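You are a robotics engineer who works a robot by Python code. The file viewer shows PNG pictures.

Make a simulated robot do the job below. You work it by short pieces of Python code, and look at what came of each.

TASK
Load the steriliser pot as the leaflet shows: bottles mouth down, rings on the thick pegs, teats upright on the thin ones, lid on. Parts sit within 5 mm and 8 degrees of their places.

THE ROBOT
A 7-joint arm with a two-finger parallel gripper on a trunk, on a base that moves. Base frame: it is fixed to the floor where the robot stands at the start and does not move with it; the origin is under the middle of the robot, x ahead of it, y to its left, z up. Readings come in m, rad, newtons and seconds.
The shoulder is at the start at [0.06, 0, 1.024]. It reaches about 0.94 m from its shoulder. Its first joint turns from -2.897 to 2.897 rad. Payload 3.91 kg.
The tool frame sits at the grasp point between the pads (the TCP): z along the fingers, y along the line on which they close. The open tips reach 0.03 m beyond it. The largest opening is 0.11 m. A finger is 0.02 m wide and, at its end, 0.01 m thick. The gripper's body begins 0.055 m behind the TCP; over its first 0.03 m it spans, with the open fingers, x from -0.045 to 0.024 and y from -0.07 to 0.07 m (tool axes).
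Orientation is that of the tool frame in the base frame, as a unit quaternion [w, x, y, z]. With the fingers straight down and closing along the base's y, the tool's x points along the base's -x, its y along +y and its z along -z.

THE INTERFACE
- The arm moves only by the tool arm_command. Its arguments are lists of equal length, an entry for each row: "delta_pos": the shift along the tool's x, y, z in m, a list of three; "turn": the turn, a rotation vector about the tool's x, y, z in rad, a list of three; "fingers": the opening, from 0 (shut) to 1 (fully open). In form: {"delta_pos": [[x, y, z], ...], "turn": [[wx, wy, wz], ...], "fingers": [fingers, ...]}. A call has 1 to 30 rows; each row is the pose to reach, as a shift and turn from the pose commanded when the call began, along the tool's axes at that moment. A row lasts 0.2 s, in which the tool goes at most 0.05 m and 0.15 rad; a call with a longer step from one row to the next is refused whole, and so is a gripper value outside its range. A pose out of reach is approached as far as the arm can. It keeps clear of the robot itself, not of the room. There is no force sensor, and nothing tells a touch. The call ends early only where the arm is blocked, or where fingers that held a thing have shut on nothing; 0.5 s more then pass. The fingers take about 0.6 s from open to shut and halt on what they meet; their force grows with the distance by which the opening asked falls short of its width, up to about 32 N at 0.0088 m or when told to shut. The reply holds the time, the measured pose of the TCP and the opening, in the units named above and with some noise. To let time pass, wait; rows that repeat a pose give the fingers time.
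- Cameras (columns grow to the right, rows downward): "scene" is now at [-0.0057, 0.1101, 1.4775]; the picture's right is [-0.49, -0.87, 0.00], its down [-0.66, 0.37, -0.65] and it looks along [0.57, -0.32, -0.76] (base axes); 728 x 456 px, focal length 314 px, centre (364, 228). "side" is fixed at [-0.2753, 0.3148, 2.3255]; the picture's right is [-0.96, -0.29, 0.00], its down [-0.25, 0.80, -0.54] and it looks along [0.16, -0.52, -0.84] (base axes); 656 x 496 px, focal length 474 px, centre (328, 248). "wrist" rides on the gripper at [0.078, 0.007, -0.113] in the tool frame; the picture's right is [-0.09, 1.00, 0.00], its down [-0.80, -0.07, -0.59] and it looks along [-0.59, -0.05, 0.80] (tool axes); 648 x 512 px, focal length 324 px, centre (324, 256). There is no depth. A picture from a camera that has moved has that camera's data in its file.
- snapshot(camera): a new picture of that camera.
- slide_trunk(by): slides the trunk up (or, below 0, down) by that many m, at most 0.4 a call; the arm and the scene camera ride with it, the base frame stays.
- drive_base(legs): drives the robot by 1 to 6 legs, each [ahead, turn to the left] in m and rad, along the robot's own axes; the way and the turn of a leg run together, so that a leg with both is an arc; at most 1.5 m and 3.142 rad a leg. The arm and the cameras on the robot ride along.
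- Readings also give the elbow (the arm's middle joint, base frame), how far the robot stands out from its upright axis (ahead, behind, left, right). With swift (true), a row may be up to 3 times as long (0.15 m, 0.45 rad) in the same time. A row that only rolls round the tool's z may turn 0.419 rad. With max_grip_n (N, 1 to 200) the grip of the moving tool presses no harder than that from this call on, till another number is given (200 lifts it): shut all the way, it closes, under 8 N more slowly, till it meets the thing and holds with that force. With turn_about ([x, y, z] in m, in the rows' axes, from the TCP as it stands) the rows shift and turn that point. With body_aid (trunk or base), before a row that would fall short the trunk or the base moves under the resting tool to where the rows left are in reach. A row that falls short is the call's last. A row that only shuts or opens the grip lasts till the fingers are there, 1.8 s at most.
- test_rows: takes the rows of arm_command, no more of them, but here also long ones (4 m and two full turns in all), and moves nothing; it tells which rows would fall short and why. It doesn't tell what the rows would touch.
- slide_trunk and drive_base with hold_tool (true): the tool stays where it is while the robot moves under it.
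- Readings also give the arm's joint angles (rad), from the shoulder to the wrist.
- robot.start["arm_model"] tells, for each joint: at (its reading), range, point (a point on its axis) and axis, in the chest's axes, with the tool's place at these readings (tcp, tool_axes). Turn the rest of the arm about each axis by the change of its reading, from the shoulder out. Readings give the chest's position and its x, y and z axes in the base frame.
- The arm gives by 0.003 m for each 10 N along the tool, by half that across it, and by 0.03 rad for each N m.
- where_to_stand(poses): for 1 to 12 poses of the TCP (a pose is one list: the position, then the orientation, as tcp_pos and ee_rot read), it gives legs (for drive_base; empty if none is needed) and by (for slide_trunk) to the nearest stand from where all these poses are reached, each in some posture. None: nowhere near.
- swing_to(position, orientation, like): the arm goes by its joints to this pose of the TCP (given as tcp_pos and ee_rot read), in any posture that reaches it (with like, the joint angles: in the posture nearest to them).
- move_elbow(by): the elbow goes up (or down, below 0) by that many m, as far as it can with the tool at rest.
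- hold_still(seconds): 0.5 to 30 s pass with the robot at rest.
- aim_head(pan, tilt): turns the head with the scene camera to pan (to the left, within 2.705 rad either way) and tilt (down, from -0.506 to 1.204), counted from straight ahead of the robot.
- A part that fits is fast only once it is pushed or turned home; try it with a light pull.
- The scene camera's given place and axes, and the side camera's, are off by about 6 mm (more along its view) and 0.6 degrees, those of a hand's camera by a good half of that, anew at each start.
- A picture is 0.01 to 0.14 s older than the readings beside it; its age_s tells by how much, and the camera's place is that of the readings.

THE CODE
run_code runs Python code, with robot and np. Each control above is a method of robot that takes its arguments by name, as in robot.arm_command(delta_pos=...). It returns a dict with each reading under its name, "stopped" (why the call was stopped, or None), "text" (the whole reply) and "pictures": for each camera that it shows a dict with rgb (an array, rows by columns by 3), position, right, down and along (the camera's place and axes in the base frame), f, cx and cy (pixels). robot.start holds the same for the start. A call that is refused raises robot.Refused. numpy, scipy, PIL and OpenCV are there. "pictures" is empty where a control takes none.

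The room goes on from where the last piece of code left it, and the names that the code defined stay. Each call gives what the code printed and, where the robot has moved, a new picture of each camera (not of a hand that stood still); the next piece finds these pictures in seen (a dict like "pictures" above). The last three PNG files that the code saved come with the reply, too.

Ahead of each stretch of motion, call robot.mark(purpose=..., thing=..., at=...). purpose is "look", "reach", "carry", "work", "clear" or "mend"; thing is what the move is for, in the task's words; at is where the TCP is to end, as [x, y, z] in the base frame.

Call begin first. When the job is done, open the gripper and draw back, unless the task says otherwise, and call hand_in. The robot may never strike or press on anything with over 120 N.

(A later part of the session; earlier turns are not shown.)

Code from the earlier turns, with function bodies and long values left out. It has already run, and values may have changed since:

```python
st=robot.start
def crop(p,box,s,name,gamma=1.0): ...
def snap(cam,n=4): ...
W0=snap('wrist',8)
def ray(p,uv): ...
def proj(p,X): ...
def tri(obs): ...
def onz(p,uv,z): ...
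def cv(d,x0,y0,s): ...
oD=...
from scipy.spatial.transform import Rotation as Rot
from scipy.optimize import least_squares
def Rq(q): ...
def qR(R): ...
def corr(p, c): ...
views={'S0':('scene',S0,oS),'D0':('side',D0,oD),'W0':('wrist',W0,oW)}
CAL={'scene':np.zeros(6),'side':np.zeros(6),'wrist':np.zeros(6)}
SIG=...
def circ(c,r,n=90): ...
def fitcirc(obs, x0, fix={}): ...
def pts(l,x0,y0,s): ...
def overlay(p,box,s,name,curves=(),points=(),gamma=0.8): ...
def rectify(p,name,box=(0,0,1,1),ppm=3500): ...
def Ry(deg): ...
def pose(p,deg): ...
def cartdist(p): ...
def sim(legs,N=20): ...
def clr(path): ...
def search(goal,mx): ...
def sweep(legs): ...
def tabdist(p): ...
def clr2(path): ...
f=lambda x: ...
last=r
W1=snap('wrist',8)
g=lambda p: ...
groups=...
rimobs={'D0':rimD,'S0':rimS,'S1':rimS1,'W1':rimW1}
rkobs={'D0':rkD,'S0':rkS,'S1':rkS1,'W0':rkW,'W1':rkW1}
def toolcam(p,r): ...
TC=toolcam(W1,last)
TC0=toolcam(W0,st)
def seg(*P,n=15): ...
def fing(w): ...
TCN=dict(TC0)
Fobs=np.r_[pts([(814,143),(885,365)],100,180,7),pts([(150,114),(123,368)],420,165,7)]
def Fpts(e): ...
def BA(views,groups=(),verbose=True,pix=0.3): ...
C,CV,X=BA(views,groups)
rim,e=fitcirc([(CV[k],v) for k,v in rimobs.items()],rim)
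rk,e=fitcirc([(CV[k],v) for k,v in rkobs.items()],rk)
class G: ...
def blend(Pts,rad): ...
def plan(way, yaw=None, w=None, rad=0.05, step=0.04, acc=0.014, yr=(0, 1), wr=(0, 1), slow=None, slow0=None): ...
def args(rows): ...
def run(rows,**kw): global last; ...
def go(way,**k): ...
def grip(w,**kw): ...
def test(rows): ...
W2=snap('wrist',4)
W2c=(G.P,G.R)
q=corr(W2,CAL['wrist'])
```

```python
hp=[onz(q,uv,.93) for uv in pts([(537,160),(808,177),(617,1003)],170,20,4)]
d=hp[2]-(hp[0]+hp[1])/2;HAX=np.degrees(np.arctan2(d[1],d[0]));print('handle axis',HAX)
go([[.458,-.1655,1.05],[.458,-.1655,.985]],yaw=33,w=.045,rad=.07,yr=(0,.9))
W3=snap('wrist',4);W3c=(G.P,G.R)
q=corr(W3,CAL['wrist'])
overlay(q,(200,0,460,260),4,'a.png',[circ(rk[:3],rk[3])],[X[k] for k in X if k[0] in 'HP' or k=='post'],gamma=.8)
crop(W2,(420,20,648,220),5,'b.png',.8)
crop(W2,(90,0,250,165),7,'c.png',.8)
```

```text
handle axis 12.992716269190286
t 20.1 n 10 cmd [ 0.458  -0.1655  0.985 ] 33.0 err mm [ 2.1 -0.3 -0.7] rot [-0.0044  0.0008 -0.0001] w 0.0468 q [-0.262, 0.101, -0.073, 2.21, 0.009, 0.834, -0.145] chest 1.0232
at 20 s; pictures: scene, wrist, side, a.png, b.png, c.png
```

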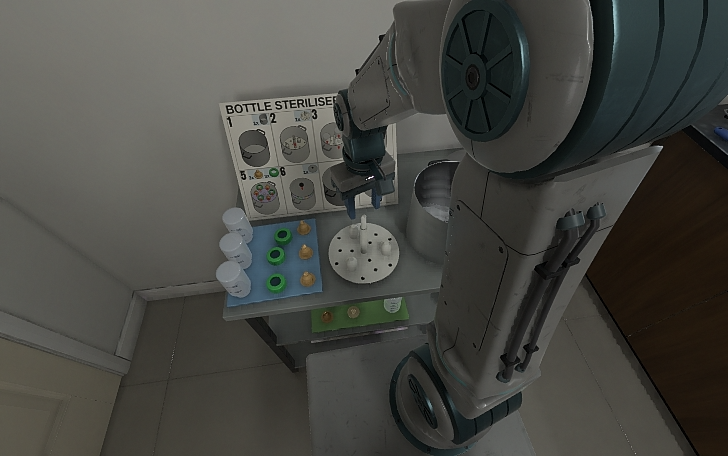

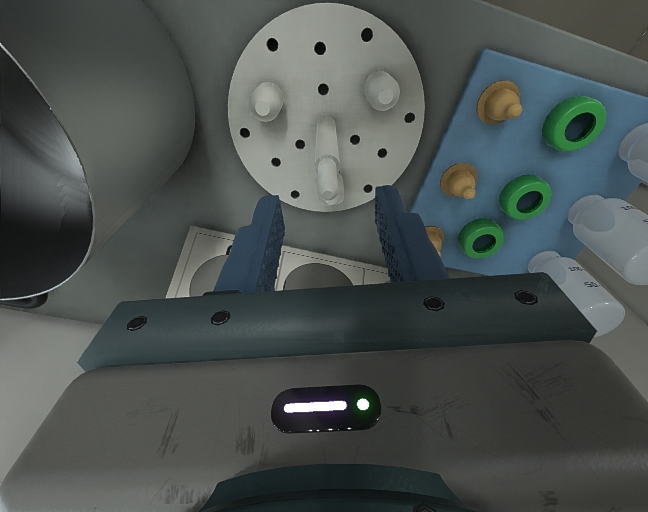

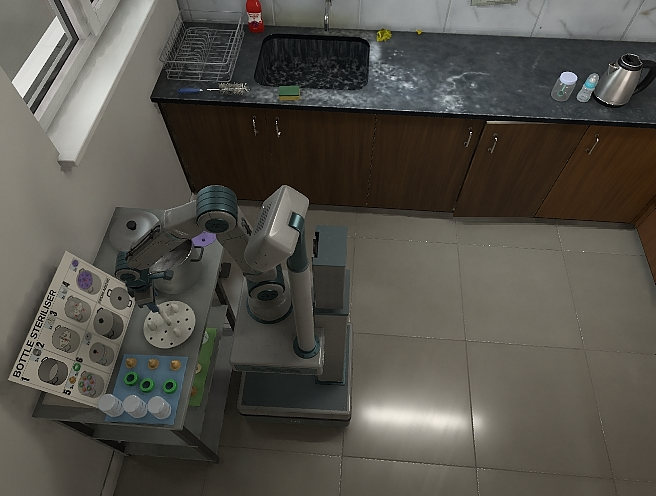

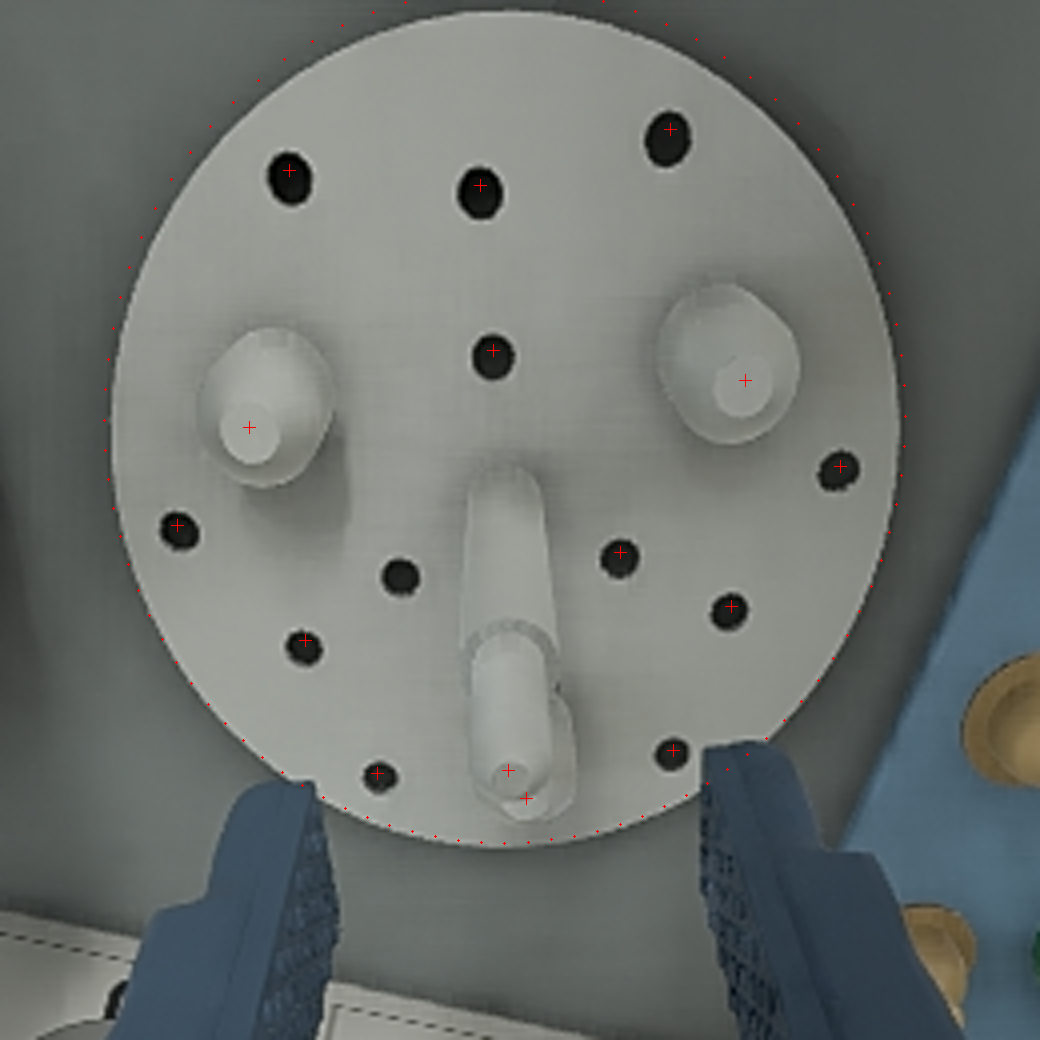

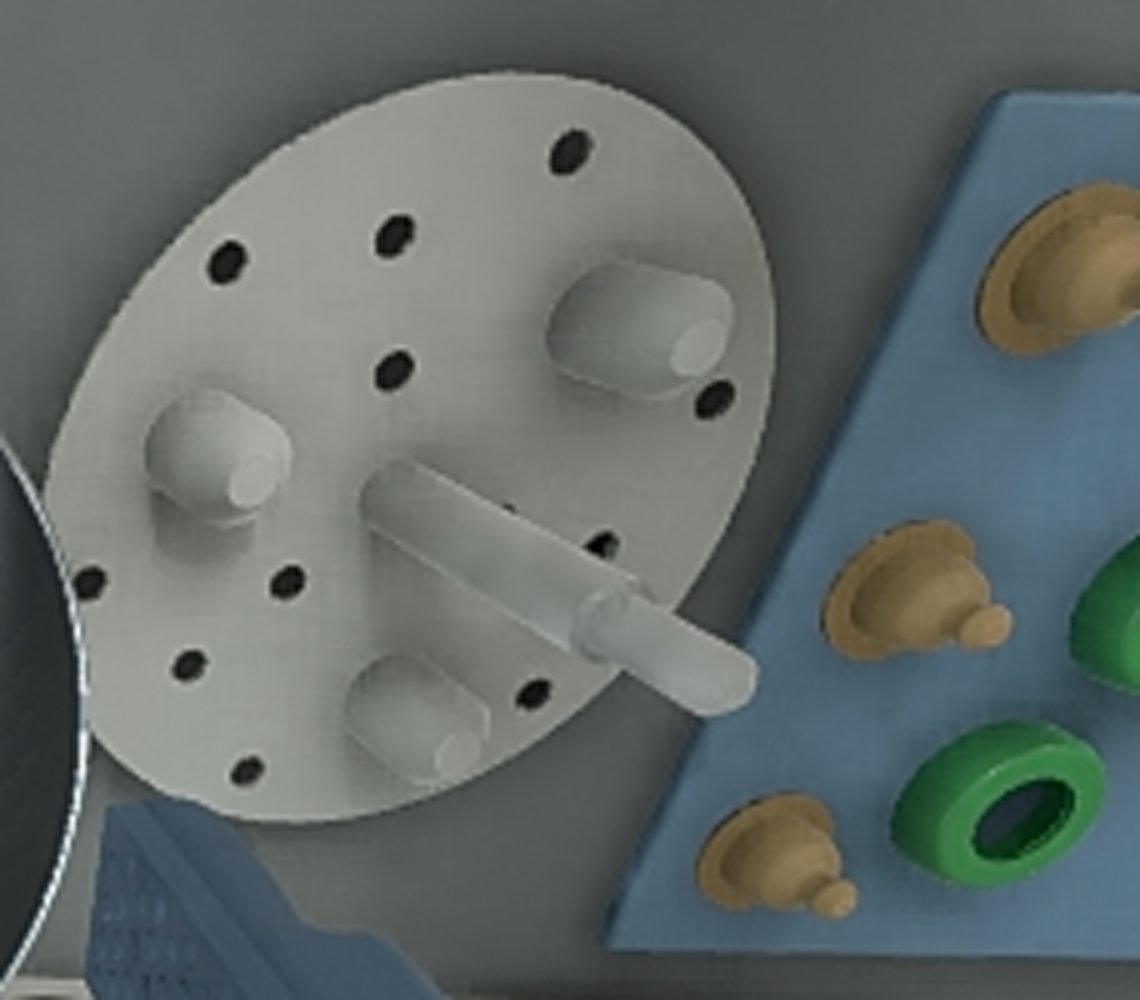

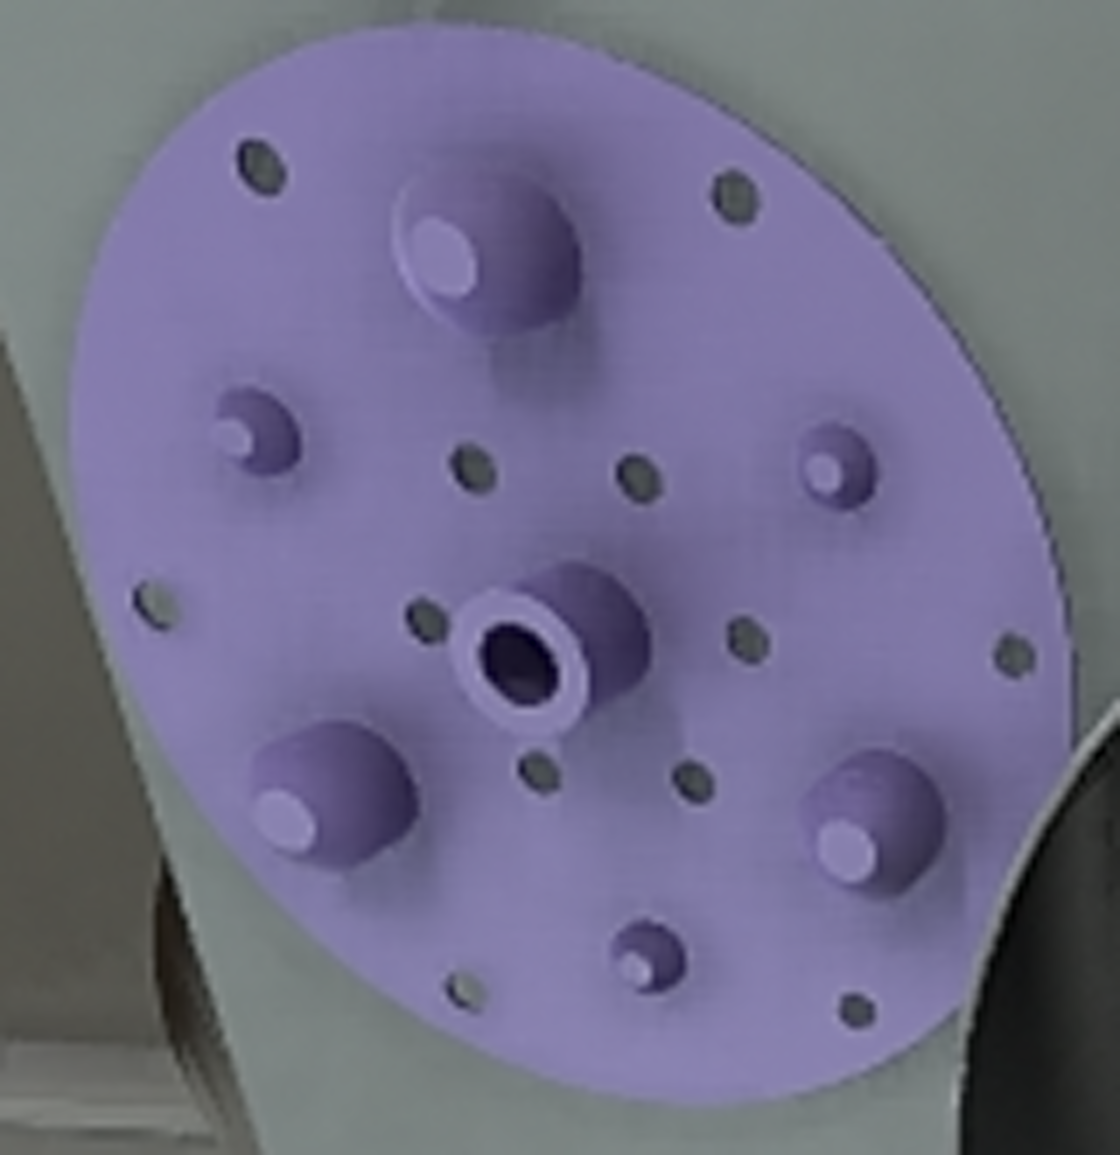

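```python
oW3=cv(dict(H8=(290,178),H7=(480,193),H5=(668,139),H6=(493,357),H9=(180,531),H12=(400,577),H11=(304,648),H10=(380,777),H3=(620,558),H2=(729,611),H1=(671,754),H4=(838,470),P2=(250,433),P3=(742,386),post=(510,777)),200,0,4)
oW2={**cv(dict(H8=(227,262),H7=(394,236),H5=(570,152),H6=(394,370),H12=(288,582),H11=(189,665),H10=(247,771),H1=(533,694),H4=(714,399),P2=(255,480),P3=(698,348),P1=(457,754),T2=(985,626),T1=(835,898),R1=(1023,820)),420,20,5),
**cv(dict(K1=(443,257),K2=(285,822),K3=(846,853),N1=(233,438),N2=(822,471),N3=(635,970),hub=(519,664)),90,0,7),
**cv(dict(knob=(190,1011)),170,20,4)}
views['W2']=('wrist',W2,oW2);views['W3']=('wrist',W3,oW3)
C,CV,X=BA(views,groups)
crop(W3,(420,40,648,290),5,'a.png',.8)
```

```text
cost 47.93972982100118 fing [-0.0003  0.      0.0001] [-0.2 -0.   0.2  1.1  0.3  0.1 -0.6 -0.8]
scene [ 0.0007 -0.0021  0.0065  0.0029 -0.0045 -0.0011]
side [-0.0016 -0.0018 -0.0006 -0.0005 -0.0045 -0.0009]
wrist [-0.0031  0.0014 -0.0012 -0.0014 -0.0008  0.0024]
S0 [-0.      0.0001 -0.0001 -0.0002 -0.0003  0.0004]
D0 [-0.     -0.     -0.     -0.     -0.0001 -0.    ]
W0 [ 0.0001 -0.0002  0.0004  0.0002 -0.0001 -0.0004]
S1 [ 0.     -0.0001  0.0002  0.0002  0.0002 -0.0004]
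W1 [-0.0004  0.0002 -0.0006 -0.0003  0.0002 -0.0007]
W2 [ 0.0006  0.      0.0006 -0.0002  0.      0.0034]
W3 [-0.0002 -0.0002 -0.0005  0.0003 -0.     -0.0003]
B1 [0.4792 0.1476 0.8791] {}
B2 [0.4068 0.1289 0.8791] {}
B3 [0.334  0.1103 0.8791] {}
C1 [ 0.922  -0.5739  0.7739] {}
H1 [ 0.4952 -0.0977  0.7901] {}
H10 [ 0.536  -0.1617  0.7902] {}
H11 [ 0.5133 -0.1925  0.7901] {}
H12 [ 0.4868 -0.1789  0.7902] {}
H2 [ 0.4573 -0.1052  0.7901] {}
H3 [ 0.4587 -0.1351  0.7901] {}
H4 [ 0.4191 -0.1013  0.7902] {}
H5 [ 0.3843 -0.1685  0.7901] {}
H6 [ 0.4349 -0.1812  0.7902] {}
H7 [ 0.4098 -0.1975  0.79  ] {}
H8 [ 0.4252 -0.2324  0.7901] {}
H9 [ 0.501  -0.2289  0.7902] {}
K1 [ 0.4859 -0.5794  0.8071] {'W0': [0.1, -0.5]}
K2 [ 0.5789 -0.6083  0.807 ] {}
K3 [ 0.5576 -0.5136  0.807 ] {}
L1 [ 0.6346 -0.2502  0.776 ] {}
M1 [ 0.5588 -0.0227  0.7825] {}
M2 [ 0.3468 -0.077   0.7826] {'S0': [0.4, 0.9]}
M3 [0.2921 0.1342 0.7826] {}
M4 [0.5043 0.1887 0.7825] {}
N1 [ 0.5243 -0.6211  0.7889] {}
N2 [ 0.5024 -0.5259  0.7889] {'W0': [-0.6, 0.5], 'W2': [0.5, -0.0]}
N3 [ 0.5957 -0.5552  0.7888] {}
P1 [ 0.5073 -0.1347  0.8299] {}
P2 [ 0.4628 -0.2197  0.8302] {}
P3 [ 0.4116 -0.1397  0.83  ] {}
R1 [0.4866 0.0474 0.8033] {}
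R2 [0.4268 0.0513 0.8032] {}
R3 [0.3539 0.0324 0.8032] {}
T1 [ 0.5171 -0.0011  0.8189] {}
T2 [ 0.4447 -0.0198  0.8188] {}
T3 [ 0.3718 -0.0382  0.8189] {}
hub [ 0.5404 -0.5671  0.8115] {}
knob [ 0.7737 -0.4807  0.8358] {}
post [ 0.4599 -0.1652  0.935 ] {}
at 20 s; pictures: a.png
```

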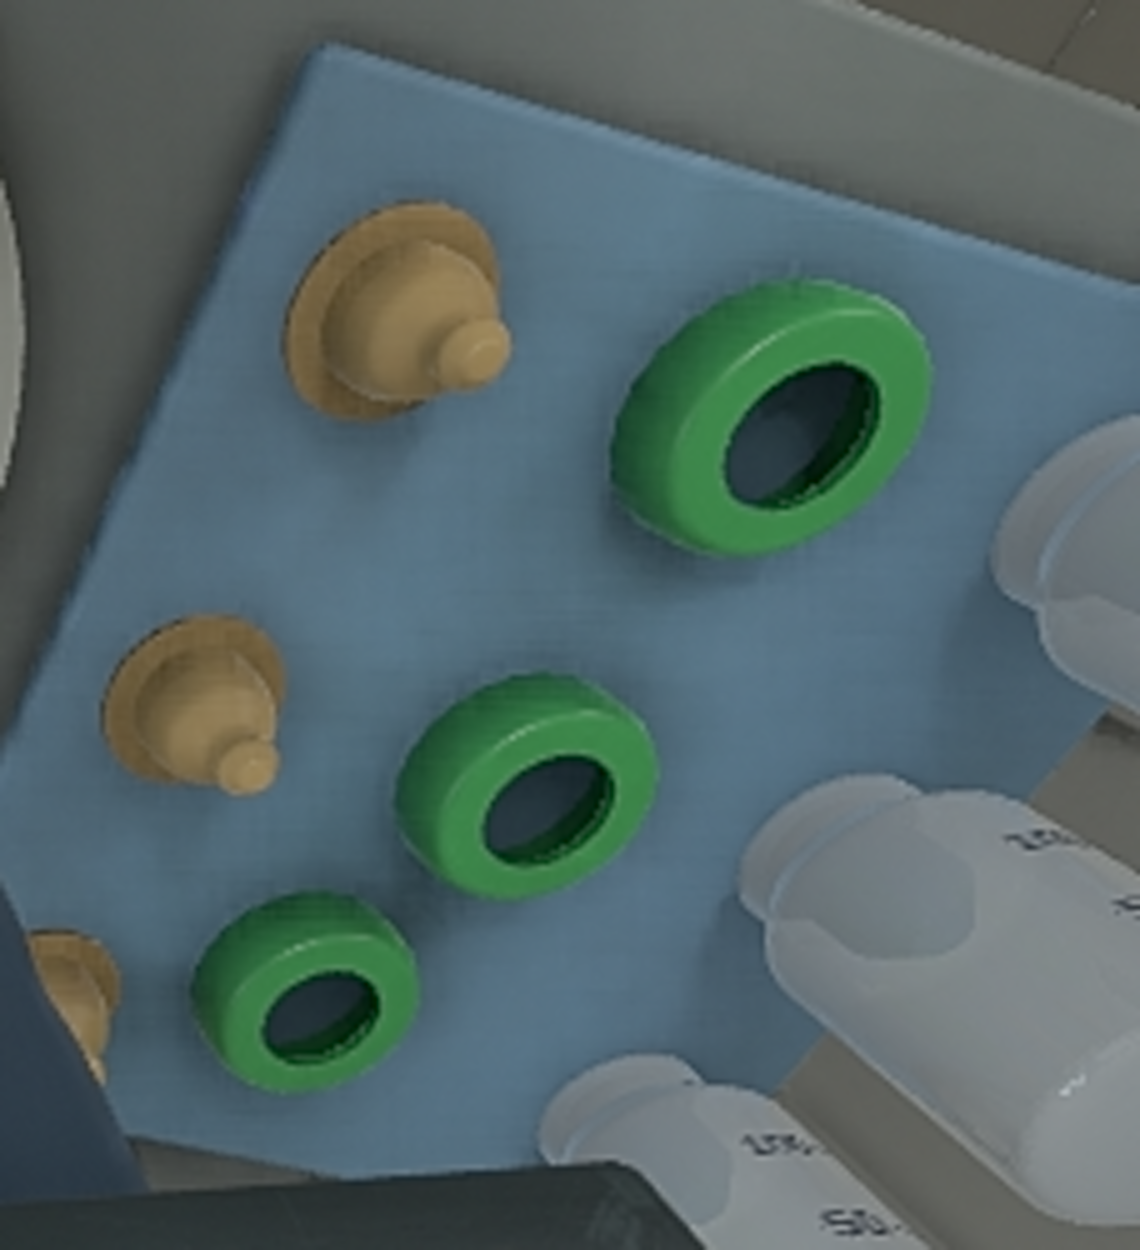

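```python
oW3.update(cv(dict(T3=(475,354),T2=(248,768),R3=(803,437),R2=(549,811),R1=(321,1018)),420,40,5))
C,CV,X=BA(views,groups,False)
for k in 'post P1 P2 P3 R1 R2 R3 T1 T2 T3 B1 B2 B3 hub K1 N1 H1 M1 knob'.split():print(k,X[k])
rimobs['W2']=pts([(227,580),(243,455),(298,350),(400,250),(520,190),(650,170),(780,188),(890,240),(990,335),(1050,440),(1068,560),(1050,690),(990,810),(890,900),(770,958),(640,979),(500,956),(380,890),(290,795),(243,690)],170,20,4)
rim,e=fitcirc([(CV[k],v) for k,v in rimobs.items()],rim);print('rim',rim,e)
rkobs['W3']=pts([(111,430),(140,265),(240,115),(380,30),(510,10),(660,42),(800,145),(880,290),(901,420),(870,590),(790,715),(620,830),(500,848),(380,830),(230,728),(140,590)],200,0,4)
print(fitcirc([(CV['W3'],rkobs['W3'])],rk,{2:X['H1'][2]}))
rc=np.mean([X['H%d'%i] for i in range(1,13)],0);print('rack centre',rc)
for k in('P1','P2','P3'):d=X[k]-rc;print(k,np.hypot(*d[:2]),np.degrees(np.arctan2(d[1],d[0])))
sh,r_=tri([(CV['W3'],pts([(511,661)],200,0,4)[0]),(CV['W2'],pts([(609,620)],420,20,5)[0]),(CV['S1'],pts([(499,230)],322,208,12)[0])]);print('shoulder',sh,r_)
c=rc[:2]
cur=[circ([*c,sh[2]],.007,30),circ([*c,.930],.005,30),circ([*c,.79],.007,30),circ([*X['P3'][:2],.79],.014,30),circ([*X['P3'][:2],.823],.013,30)]
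overlay(CV['W3'],(290,60,410,215),7,'a.png',cur)
overlay(CV['W2'],(480,60,590,180),9,'b.png',cur)
```

```text
cost 50.24649389188717 fing [-0.0003  0.      0.0001] [-0.2 -0.   0.2  1.1  0.2  0.2 -0.6 -0.8]
scene [ 0.0004 -0.0024  0.0064  0.0025 -0.0041 -0.0007]
side [-0.0019 -0.0017 -0.0012 -0.0005 -0.0042 -0.0006]
wrist [-0.0031  0.0014 -0.0012 -0.0013 -0.0009  0.0022]
post [ 0.4598 -0.1652  0.9351]
P1 [ 0.5073 -0.1347  0.8298]
P2 [ 0.4628 -0.2197  0.8301]
P3 [ 0.4115 -0.1398  0.8299]
R1 [0.4866 0.0474 0.8031]
R2 [0.4269 0.0514 0.8031]
R3 [0.3542 0.0327 0.8031]
T1 [ 0.5172 -0.0011  0.8187]
T2 [ 0.4449 -0.0196  0.8186]
T3 [ 0.3722 -0.038   0.8186]
B1 [0.4794 0.1477 0.879 ]
B2 [0.4069 0.129  0.879 ]
B3 [0.3341 0.1105 0.879 ]
hub [ 0.5403 -0.5671  0.8116]
K1 [ 0.4858 -0.5794  0.8072]
N1 [ 0.5241 -0.6211  0.789 ]
H1 [ 0.4952 -0.0977  0.79  ]
M1 [ 0.559  -0.0227  0.7824]
knob [ 0.7735 -0.4808  0.8359]
rim [ 0.5358 -0.3681  0.9479  0.095 ] 0.36398711543112267
(array([ 0.4603, -0.1648,  0.79  ,  0.0894]), np.float64(0.3480532177023739))
rack centre [ 0.4601 -0.1651  0.79  ]
P1 0.056114292308637986 32.75048747978158
P2 0.054648775267573904 -87.14867855608017
P3 0.0547790246355688 152.44206719089766
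shoulder [ 0.4599 -0.165   0.8924] [[-0.6, 1.0], [0.4, -0.2], [0.0, 0.2]]
at 20 s; pictures: a.png, b.png
```

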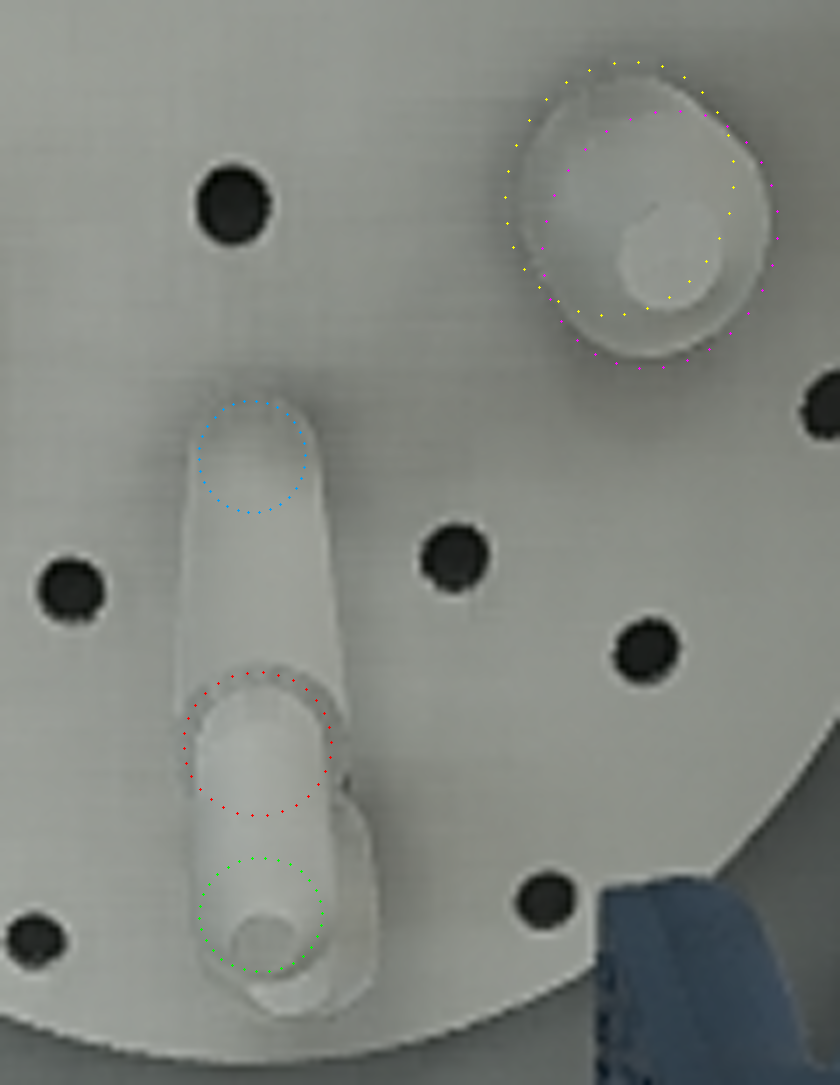

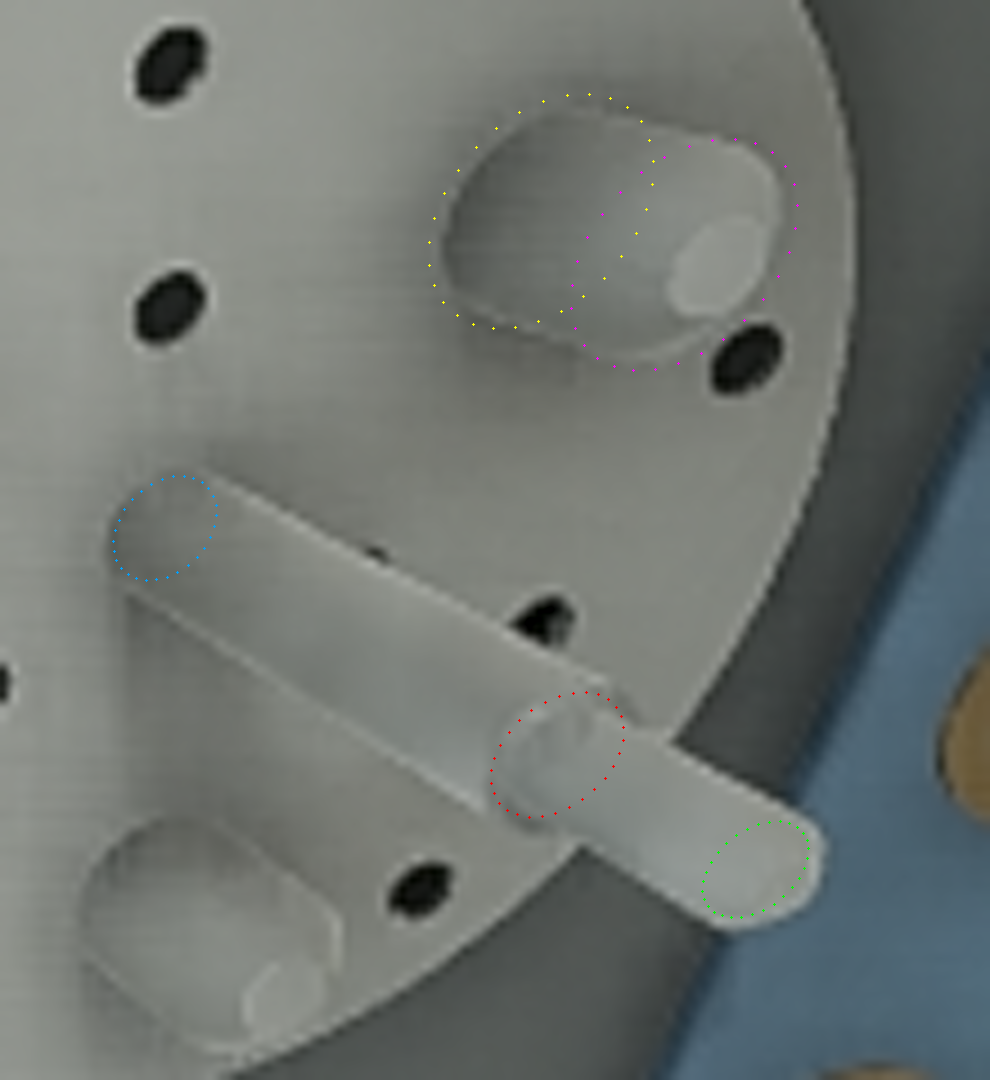

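```python
def camR(p): return np.stack([p['right'],p['down'],p['along']],1)
def TCc(): return corr(TCN,CAL['wrist'])
def tool_from_cam(q):
    T=TCc();R=camR(q)@camR(T).T;return q['position']-R@T['position'],R
def cam_from_tool(P,R,rgb=None):
    T=dict(TCc());T['position']=P+R@T['position']
    for k in('right','down','along'):T[k]=R@T[k]
    if rgb is not None:T['rgb']=rgb
    return T
for n,c,Wp in(('W2',W2c,W2),('W3',W3c,W3)):
    for q in (CV[n],corr(Wp,CAL['wrist'])):
        P_,R_=tool_from_cam(q);print(n,(P_-c[0])*1e3,Rot.from_matrix(R_@c[1].T).as_rotvec())
P_,R_=tool_from_cam(CV['W3']);off=P_-W3c[0]
go([np.array([.4600,-.1651,.927])-off*[1,1,0]],step=.02)
grip(0)
W4=snap('wrist',3)
```

```text
W2 [-0.4492  0.1902  1.0141] [-0.0001  0.0028 -0.0019]
W2 [-0.6745 -0.4932  1.4779] [-0.0023  0.0023  0.0013]
W3 [ 0.4228 -0.0206  0.0184] [-0.003   0.0034 -0.0018]
W3 [ 0.7741  0.3705 -0.2257] [-0.0025  0.0034 -0.0027]
t 21.3 n 4 cmd [ 0.4596 -0.1651  0.927 ] 33.0 err mm [ 0.6 -0.5 -0.5] rot [-0.005   0.0027 -0.0001] w 0.0468 q [-0.253, 0.218, -0.068, 2.271, 0.021, 0.658, -0.159] chest 1.0232
t 22.1 n 1 cmd [ 0.4596 -0.1651  0.927 ] 33.0 err mm [ 0.3 -0.5 -0.6] rot [-0.0044  0.0008 -0.0001] w 0.0113 q [-0.253, 0.216, -0.068, 2.271, 0.021, 0.658, -0.157] chest 1.0232
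at 22 s; pictures: scene, wrist, side
```

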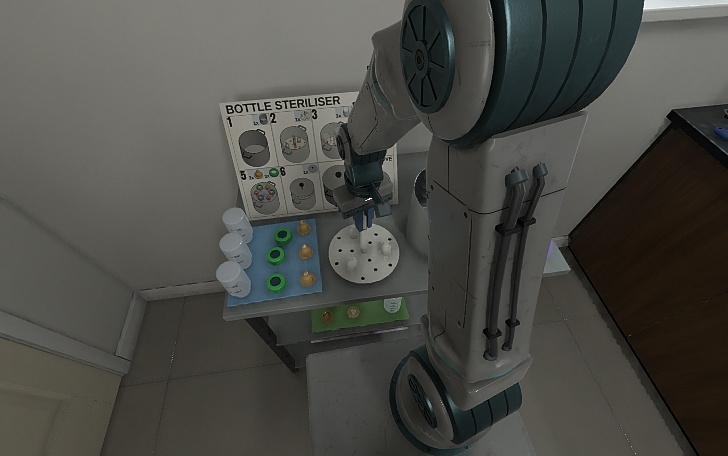

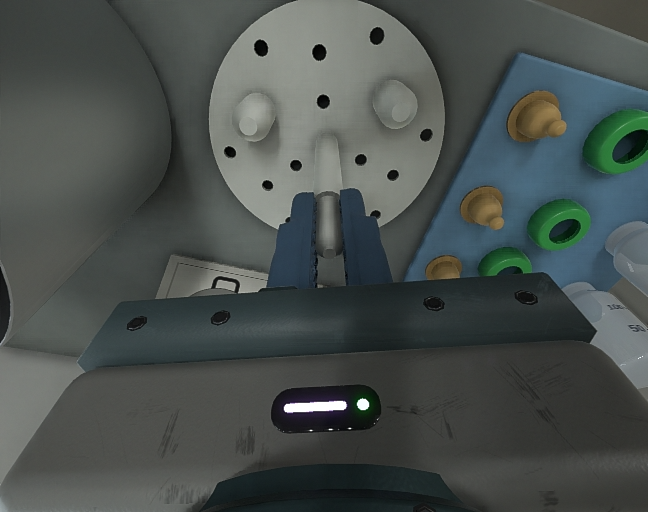

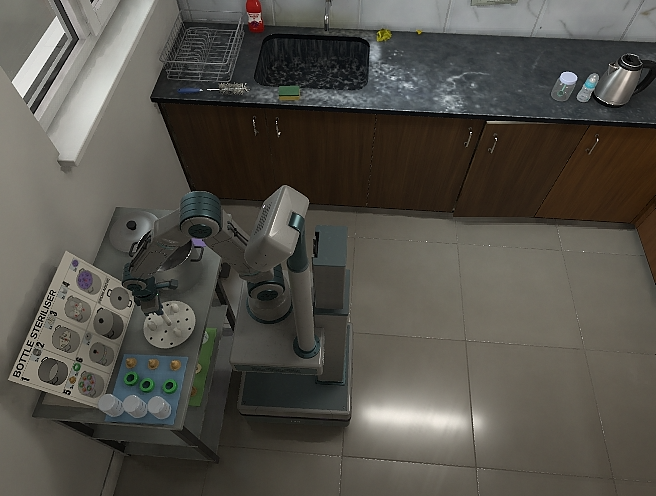

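```python
PC=rim[:2].copy()
robot.mark(purpose='carry',thing='white bottle rack',at=[*PC,.929])
go([[G.P[0],G.P[1],1.14],[*PC,1.14],[*PC,1.112]],yaw=13.3,rad=[.06,.028],step=.035,acc=.01,yr=(.3,.92),slow0=(.01,.008))
W5=snap('wrist',3);W5c=(G.P,G.R);S5=snap('scene',2)
def blob(p,uv,r=7,dark=True):
    gi=g(p);uv=np.array(uv,float)
    for it in range(3):
        x,y=int(uv[0]),int(uv[1])
        if min(x,y)<r or y+r+1>gi.shape[0] or x+r+1>gi.shape[1]:return None
        A=gi[y-r:y+r+1,x-r:x+r+1];bg=np.median(np.r_[A[0],A[-1],A[:,0],A[:,-1]]);lo=A.min()
        if lo>.6*bg:return None
        w=np.clip((.8*bg+.2*lo-A)/(.6*(bg-lo)),0,1)
        yy,xx=np.mgrid[y-r:y+r+1,x-r:x+r+1]+.5
        uv=np.array([(w*xx).sum(),(w*yy).sum()])/w.sum()
    if max(w[0].max(),w[-1].max(),w[:,0].max(),w[:,-1].max())>.3:return None
    return uv
HM={k:X[k]-rc for k in X if k[0]=='H'}
def rackpose(q,c0,dyaw,free=range(6),r=9):
    o={k:blob(q,proj(q,c0+Rot.from_euler('z',dyaw,degrees=True).apply(v)),r) for k,v in HM.items()};o={k:v for k,v in o.items() if v is not None}
    x0=np.r_[c0,0,0,np.radians(dyaw)];free=list(free)
    def f(x):
        v=x0.copy();v[free]=x
        return np.concatenate([proj(q,v[:3]+(Rot.from_rotvec([v[3],v[4],0])*Rot.from_rotvec([0,0,v[5]])).apply(HM[k]))-o[k] for k in o])
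    s=least_squares(f,x0[free],loss='soft_l1',x_scale=.01);v=x0.copy();v[free]=s.x
    print('rack',v,'n',len(o),'rms',s.fun.std());return v
q=cam_from_tool(G.P,G.R,W5['rgb'])
rackpose(q,G.P-[0,0,.137],-19.7)
overlay(q,(180,0,480,260),4,'a.png',[circ(rim[:3],rim[3])])
```

```text
t 25.8 n 16 cmd [ 0.5358 -0.3681  1.112 ] 13.3 err mm [ 1.5 -0.6 -1.1] rot [-0.0024  0.0037  0.0044] w 0.0113 q [0.044, 0.079, -0.347, 1.843, 0.026, 1.229, -0.387] chest 1.0232
rack [ 0.5366 -0.3682  0.9757 -0.0084  0.0213 -0.3445] n 10 rms 0.5016533720207941
at 26 s; pictures: scene, wrist, side, a.png
```

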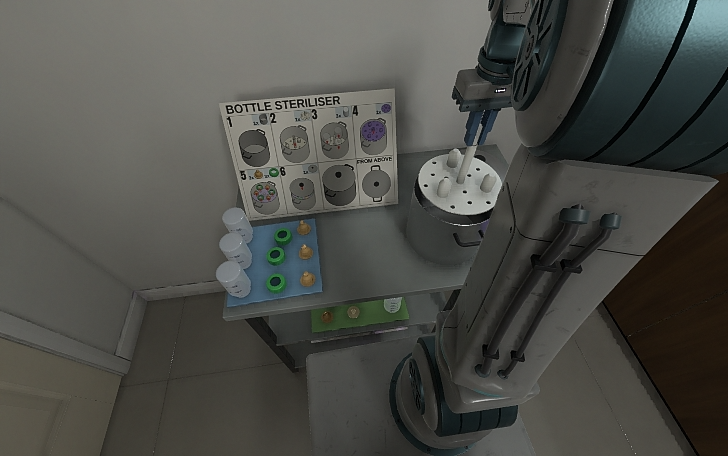

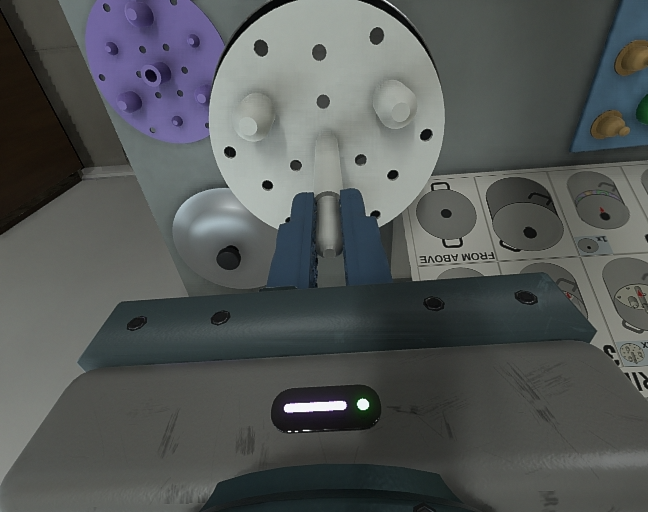

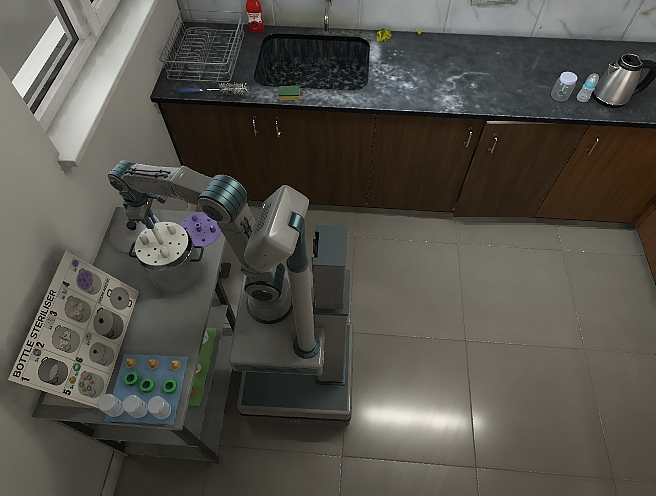

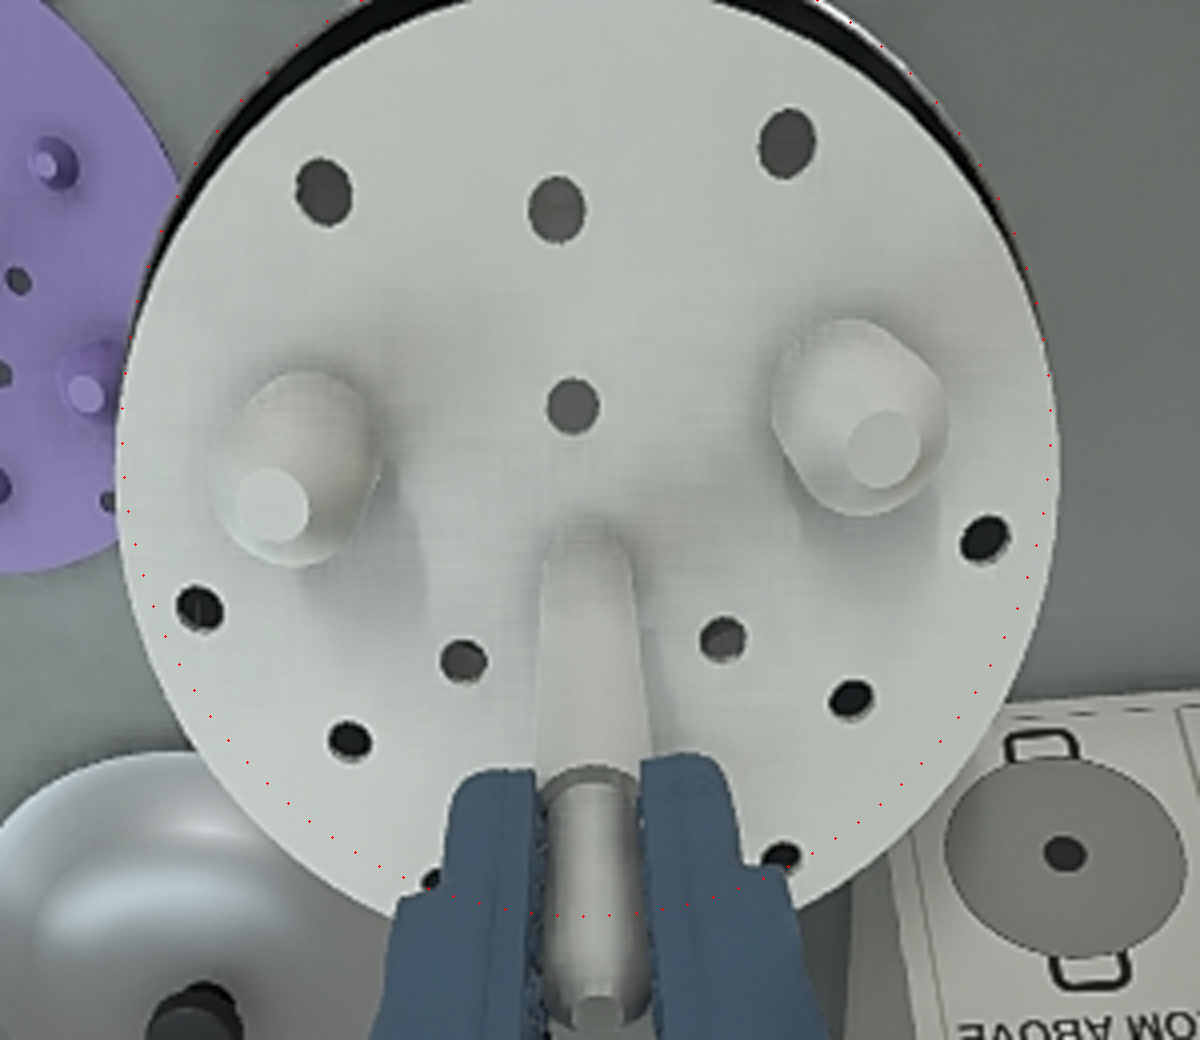

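```python
go([[PC[0]-.0005,PC[1],.9295]],step=.02,slow=(.008,.004),slow0=(.03,.012))
W6=snap('wrist',3)
q=cam_from_tool(G.P,G.R,W6['rgb'])
rackpose(q,G.P-[0,0,.137],-19.7)
```

```text
t 28.6 n 13 cmd [ 0.5353 -0.3681  0.9295] 13.3 err mm [0.7 1.3 1.2] rot [-0.0022  0.0018  0.0044] w 0.0113 q [0.051, 0.319, -0.365, 2.126, 0.166, 0.726, -0.513] chest 1.0232
rack [ 0.5359 -0.3683  0.7964 -0.0529  0.0181 -0.343 ] n 7 rms 0.6570621124863821
at 29 s; pictures: scene, wrist, side
```

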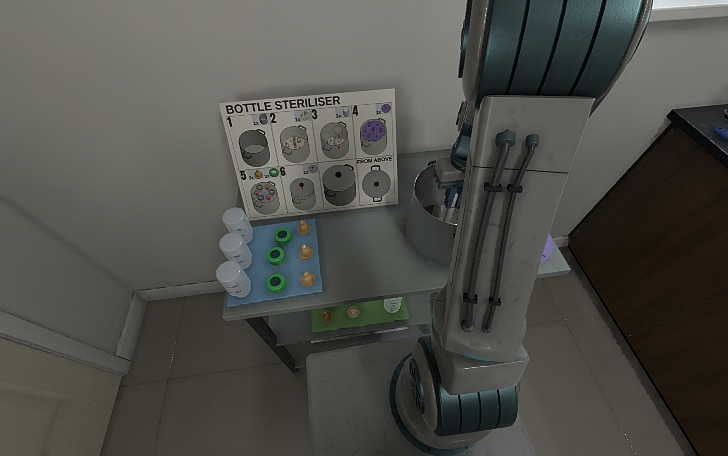

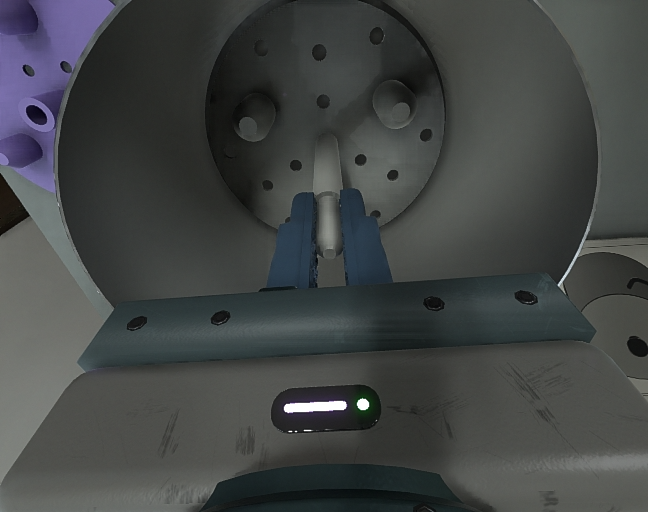

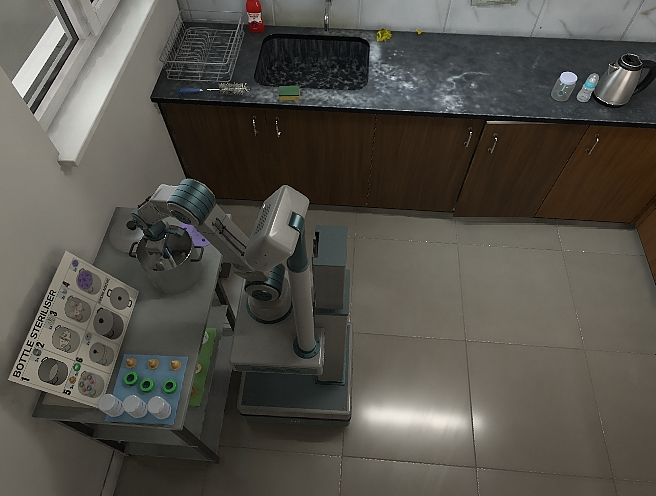

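```python
robot.mark(purpose='clear',thing='white bottle rack',at=[*PC,1.02])
grip(.045)
W7=snap('wrist',6);W7c=(G.P,G.R)
q=cam_from_tool(G.P,G.R,W7['rgb'])
c0=np.r_[PC,.7925];Rz=Rot.from_euler('z',-19.7,degrees=True)
overlay(q,(180,0,480,270),4,'a.png',[circ(c0,.0894)],[c0+Rz.apply(X[k]-rc) for k in X if k[0] in 'HP' or k=='post'],gamma=.6)
overlay(q,(0,0,648,330),2,'b.png',[circ(rim[:3],rim[3])],gamma=.7)
crop(W6,(180,0,480,270),4,'c.png',.6)
```

```text
t 29.1 n 1 cmd [ 0.5353 -0.3681  0.9295] 13.3 err mm [0.4 0.4 0.5] rot [-0.0005  0.004  -0.0057] w 0.0451 q [0.051, 0.321, -0.365, 2.128, 0.168, 0.724, -0.506] chest 1.0231
at 29 s; pictures: scene, wrist, side, a.png, b.png, c.png
```

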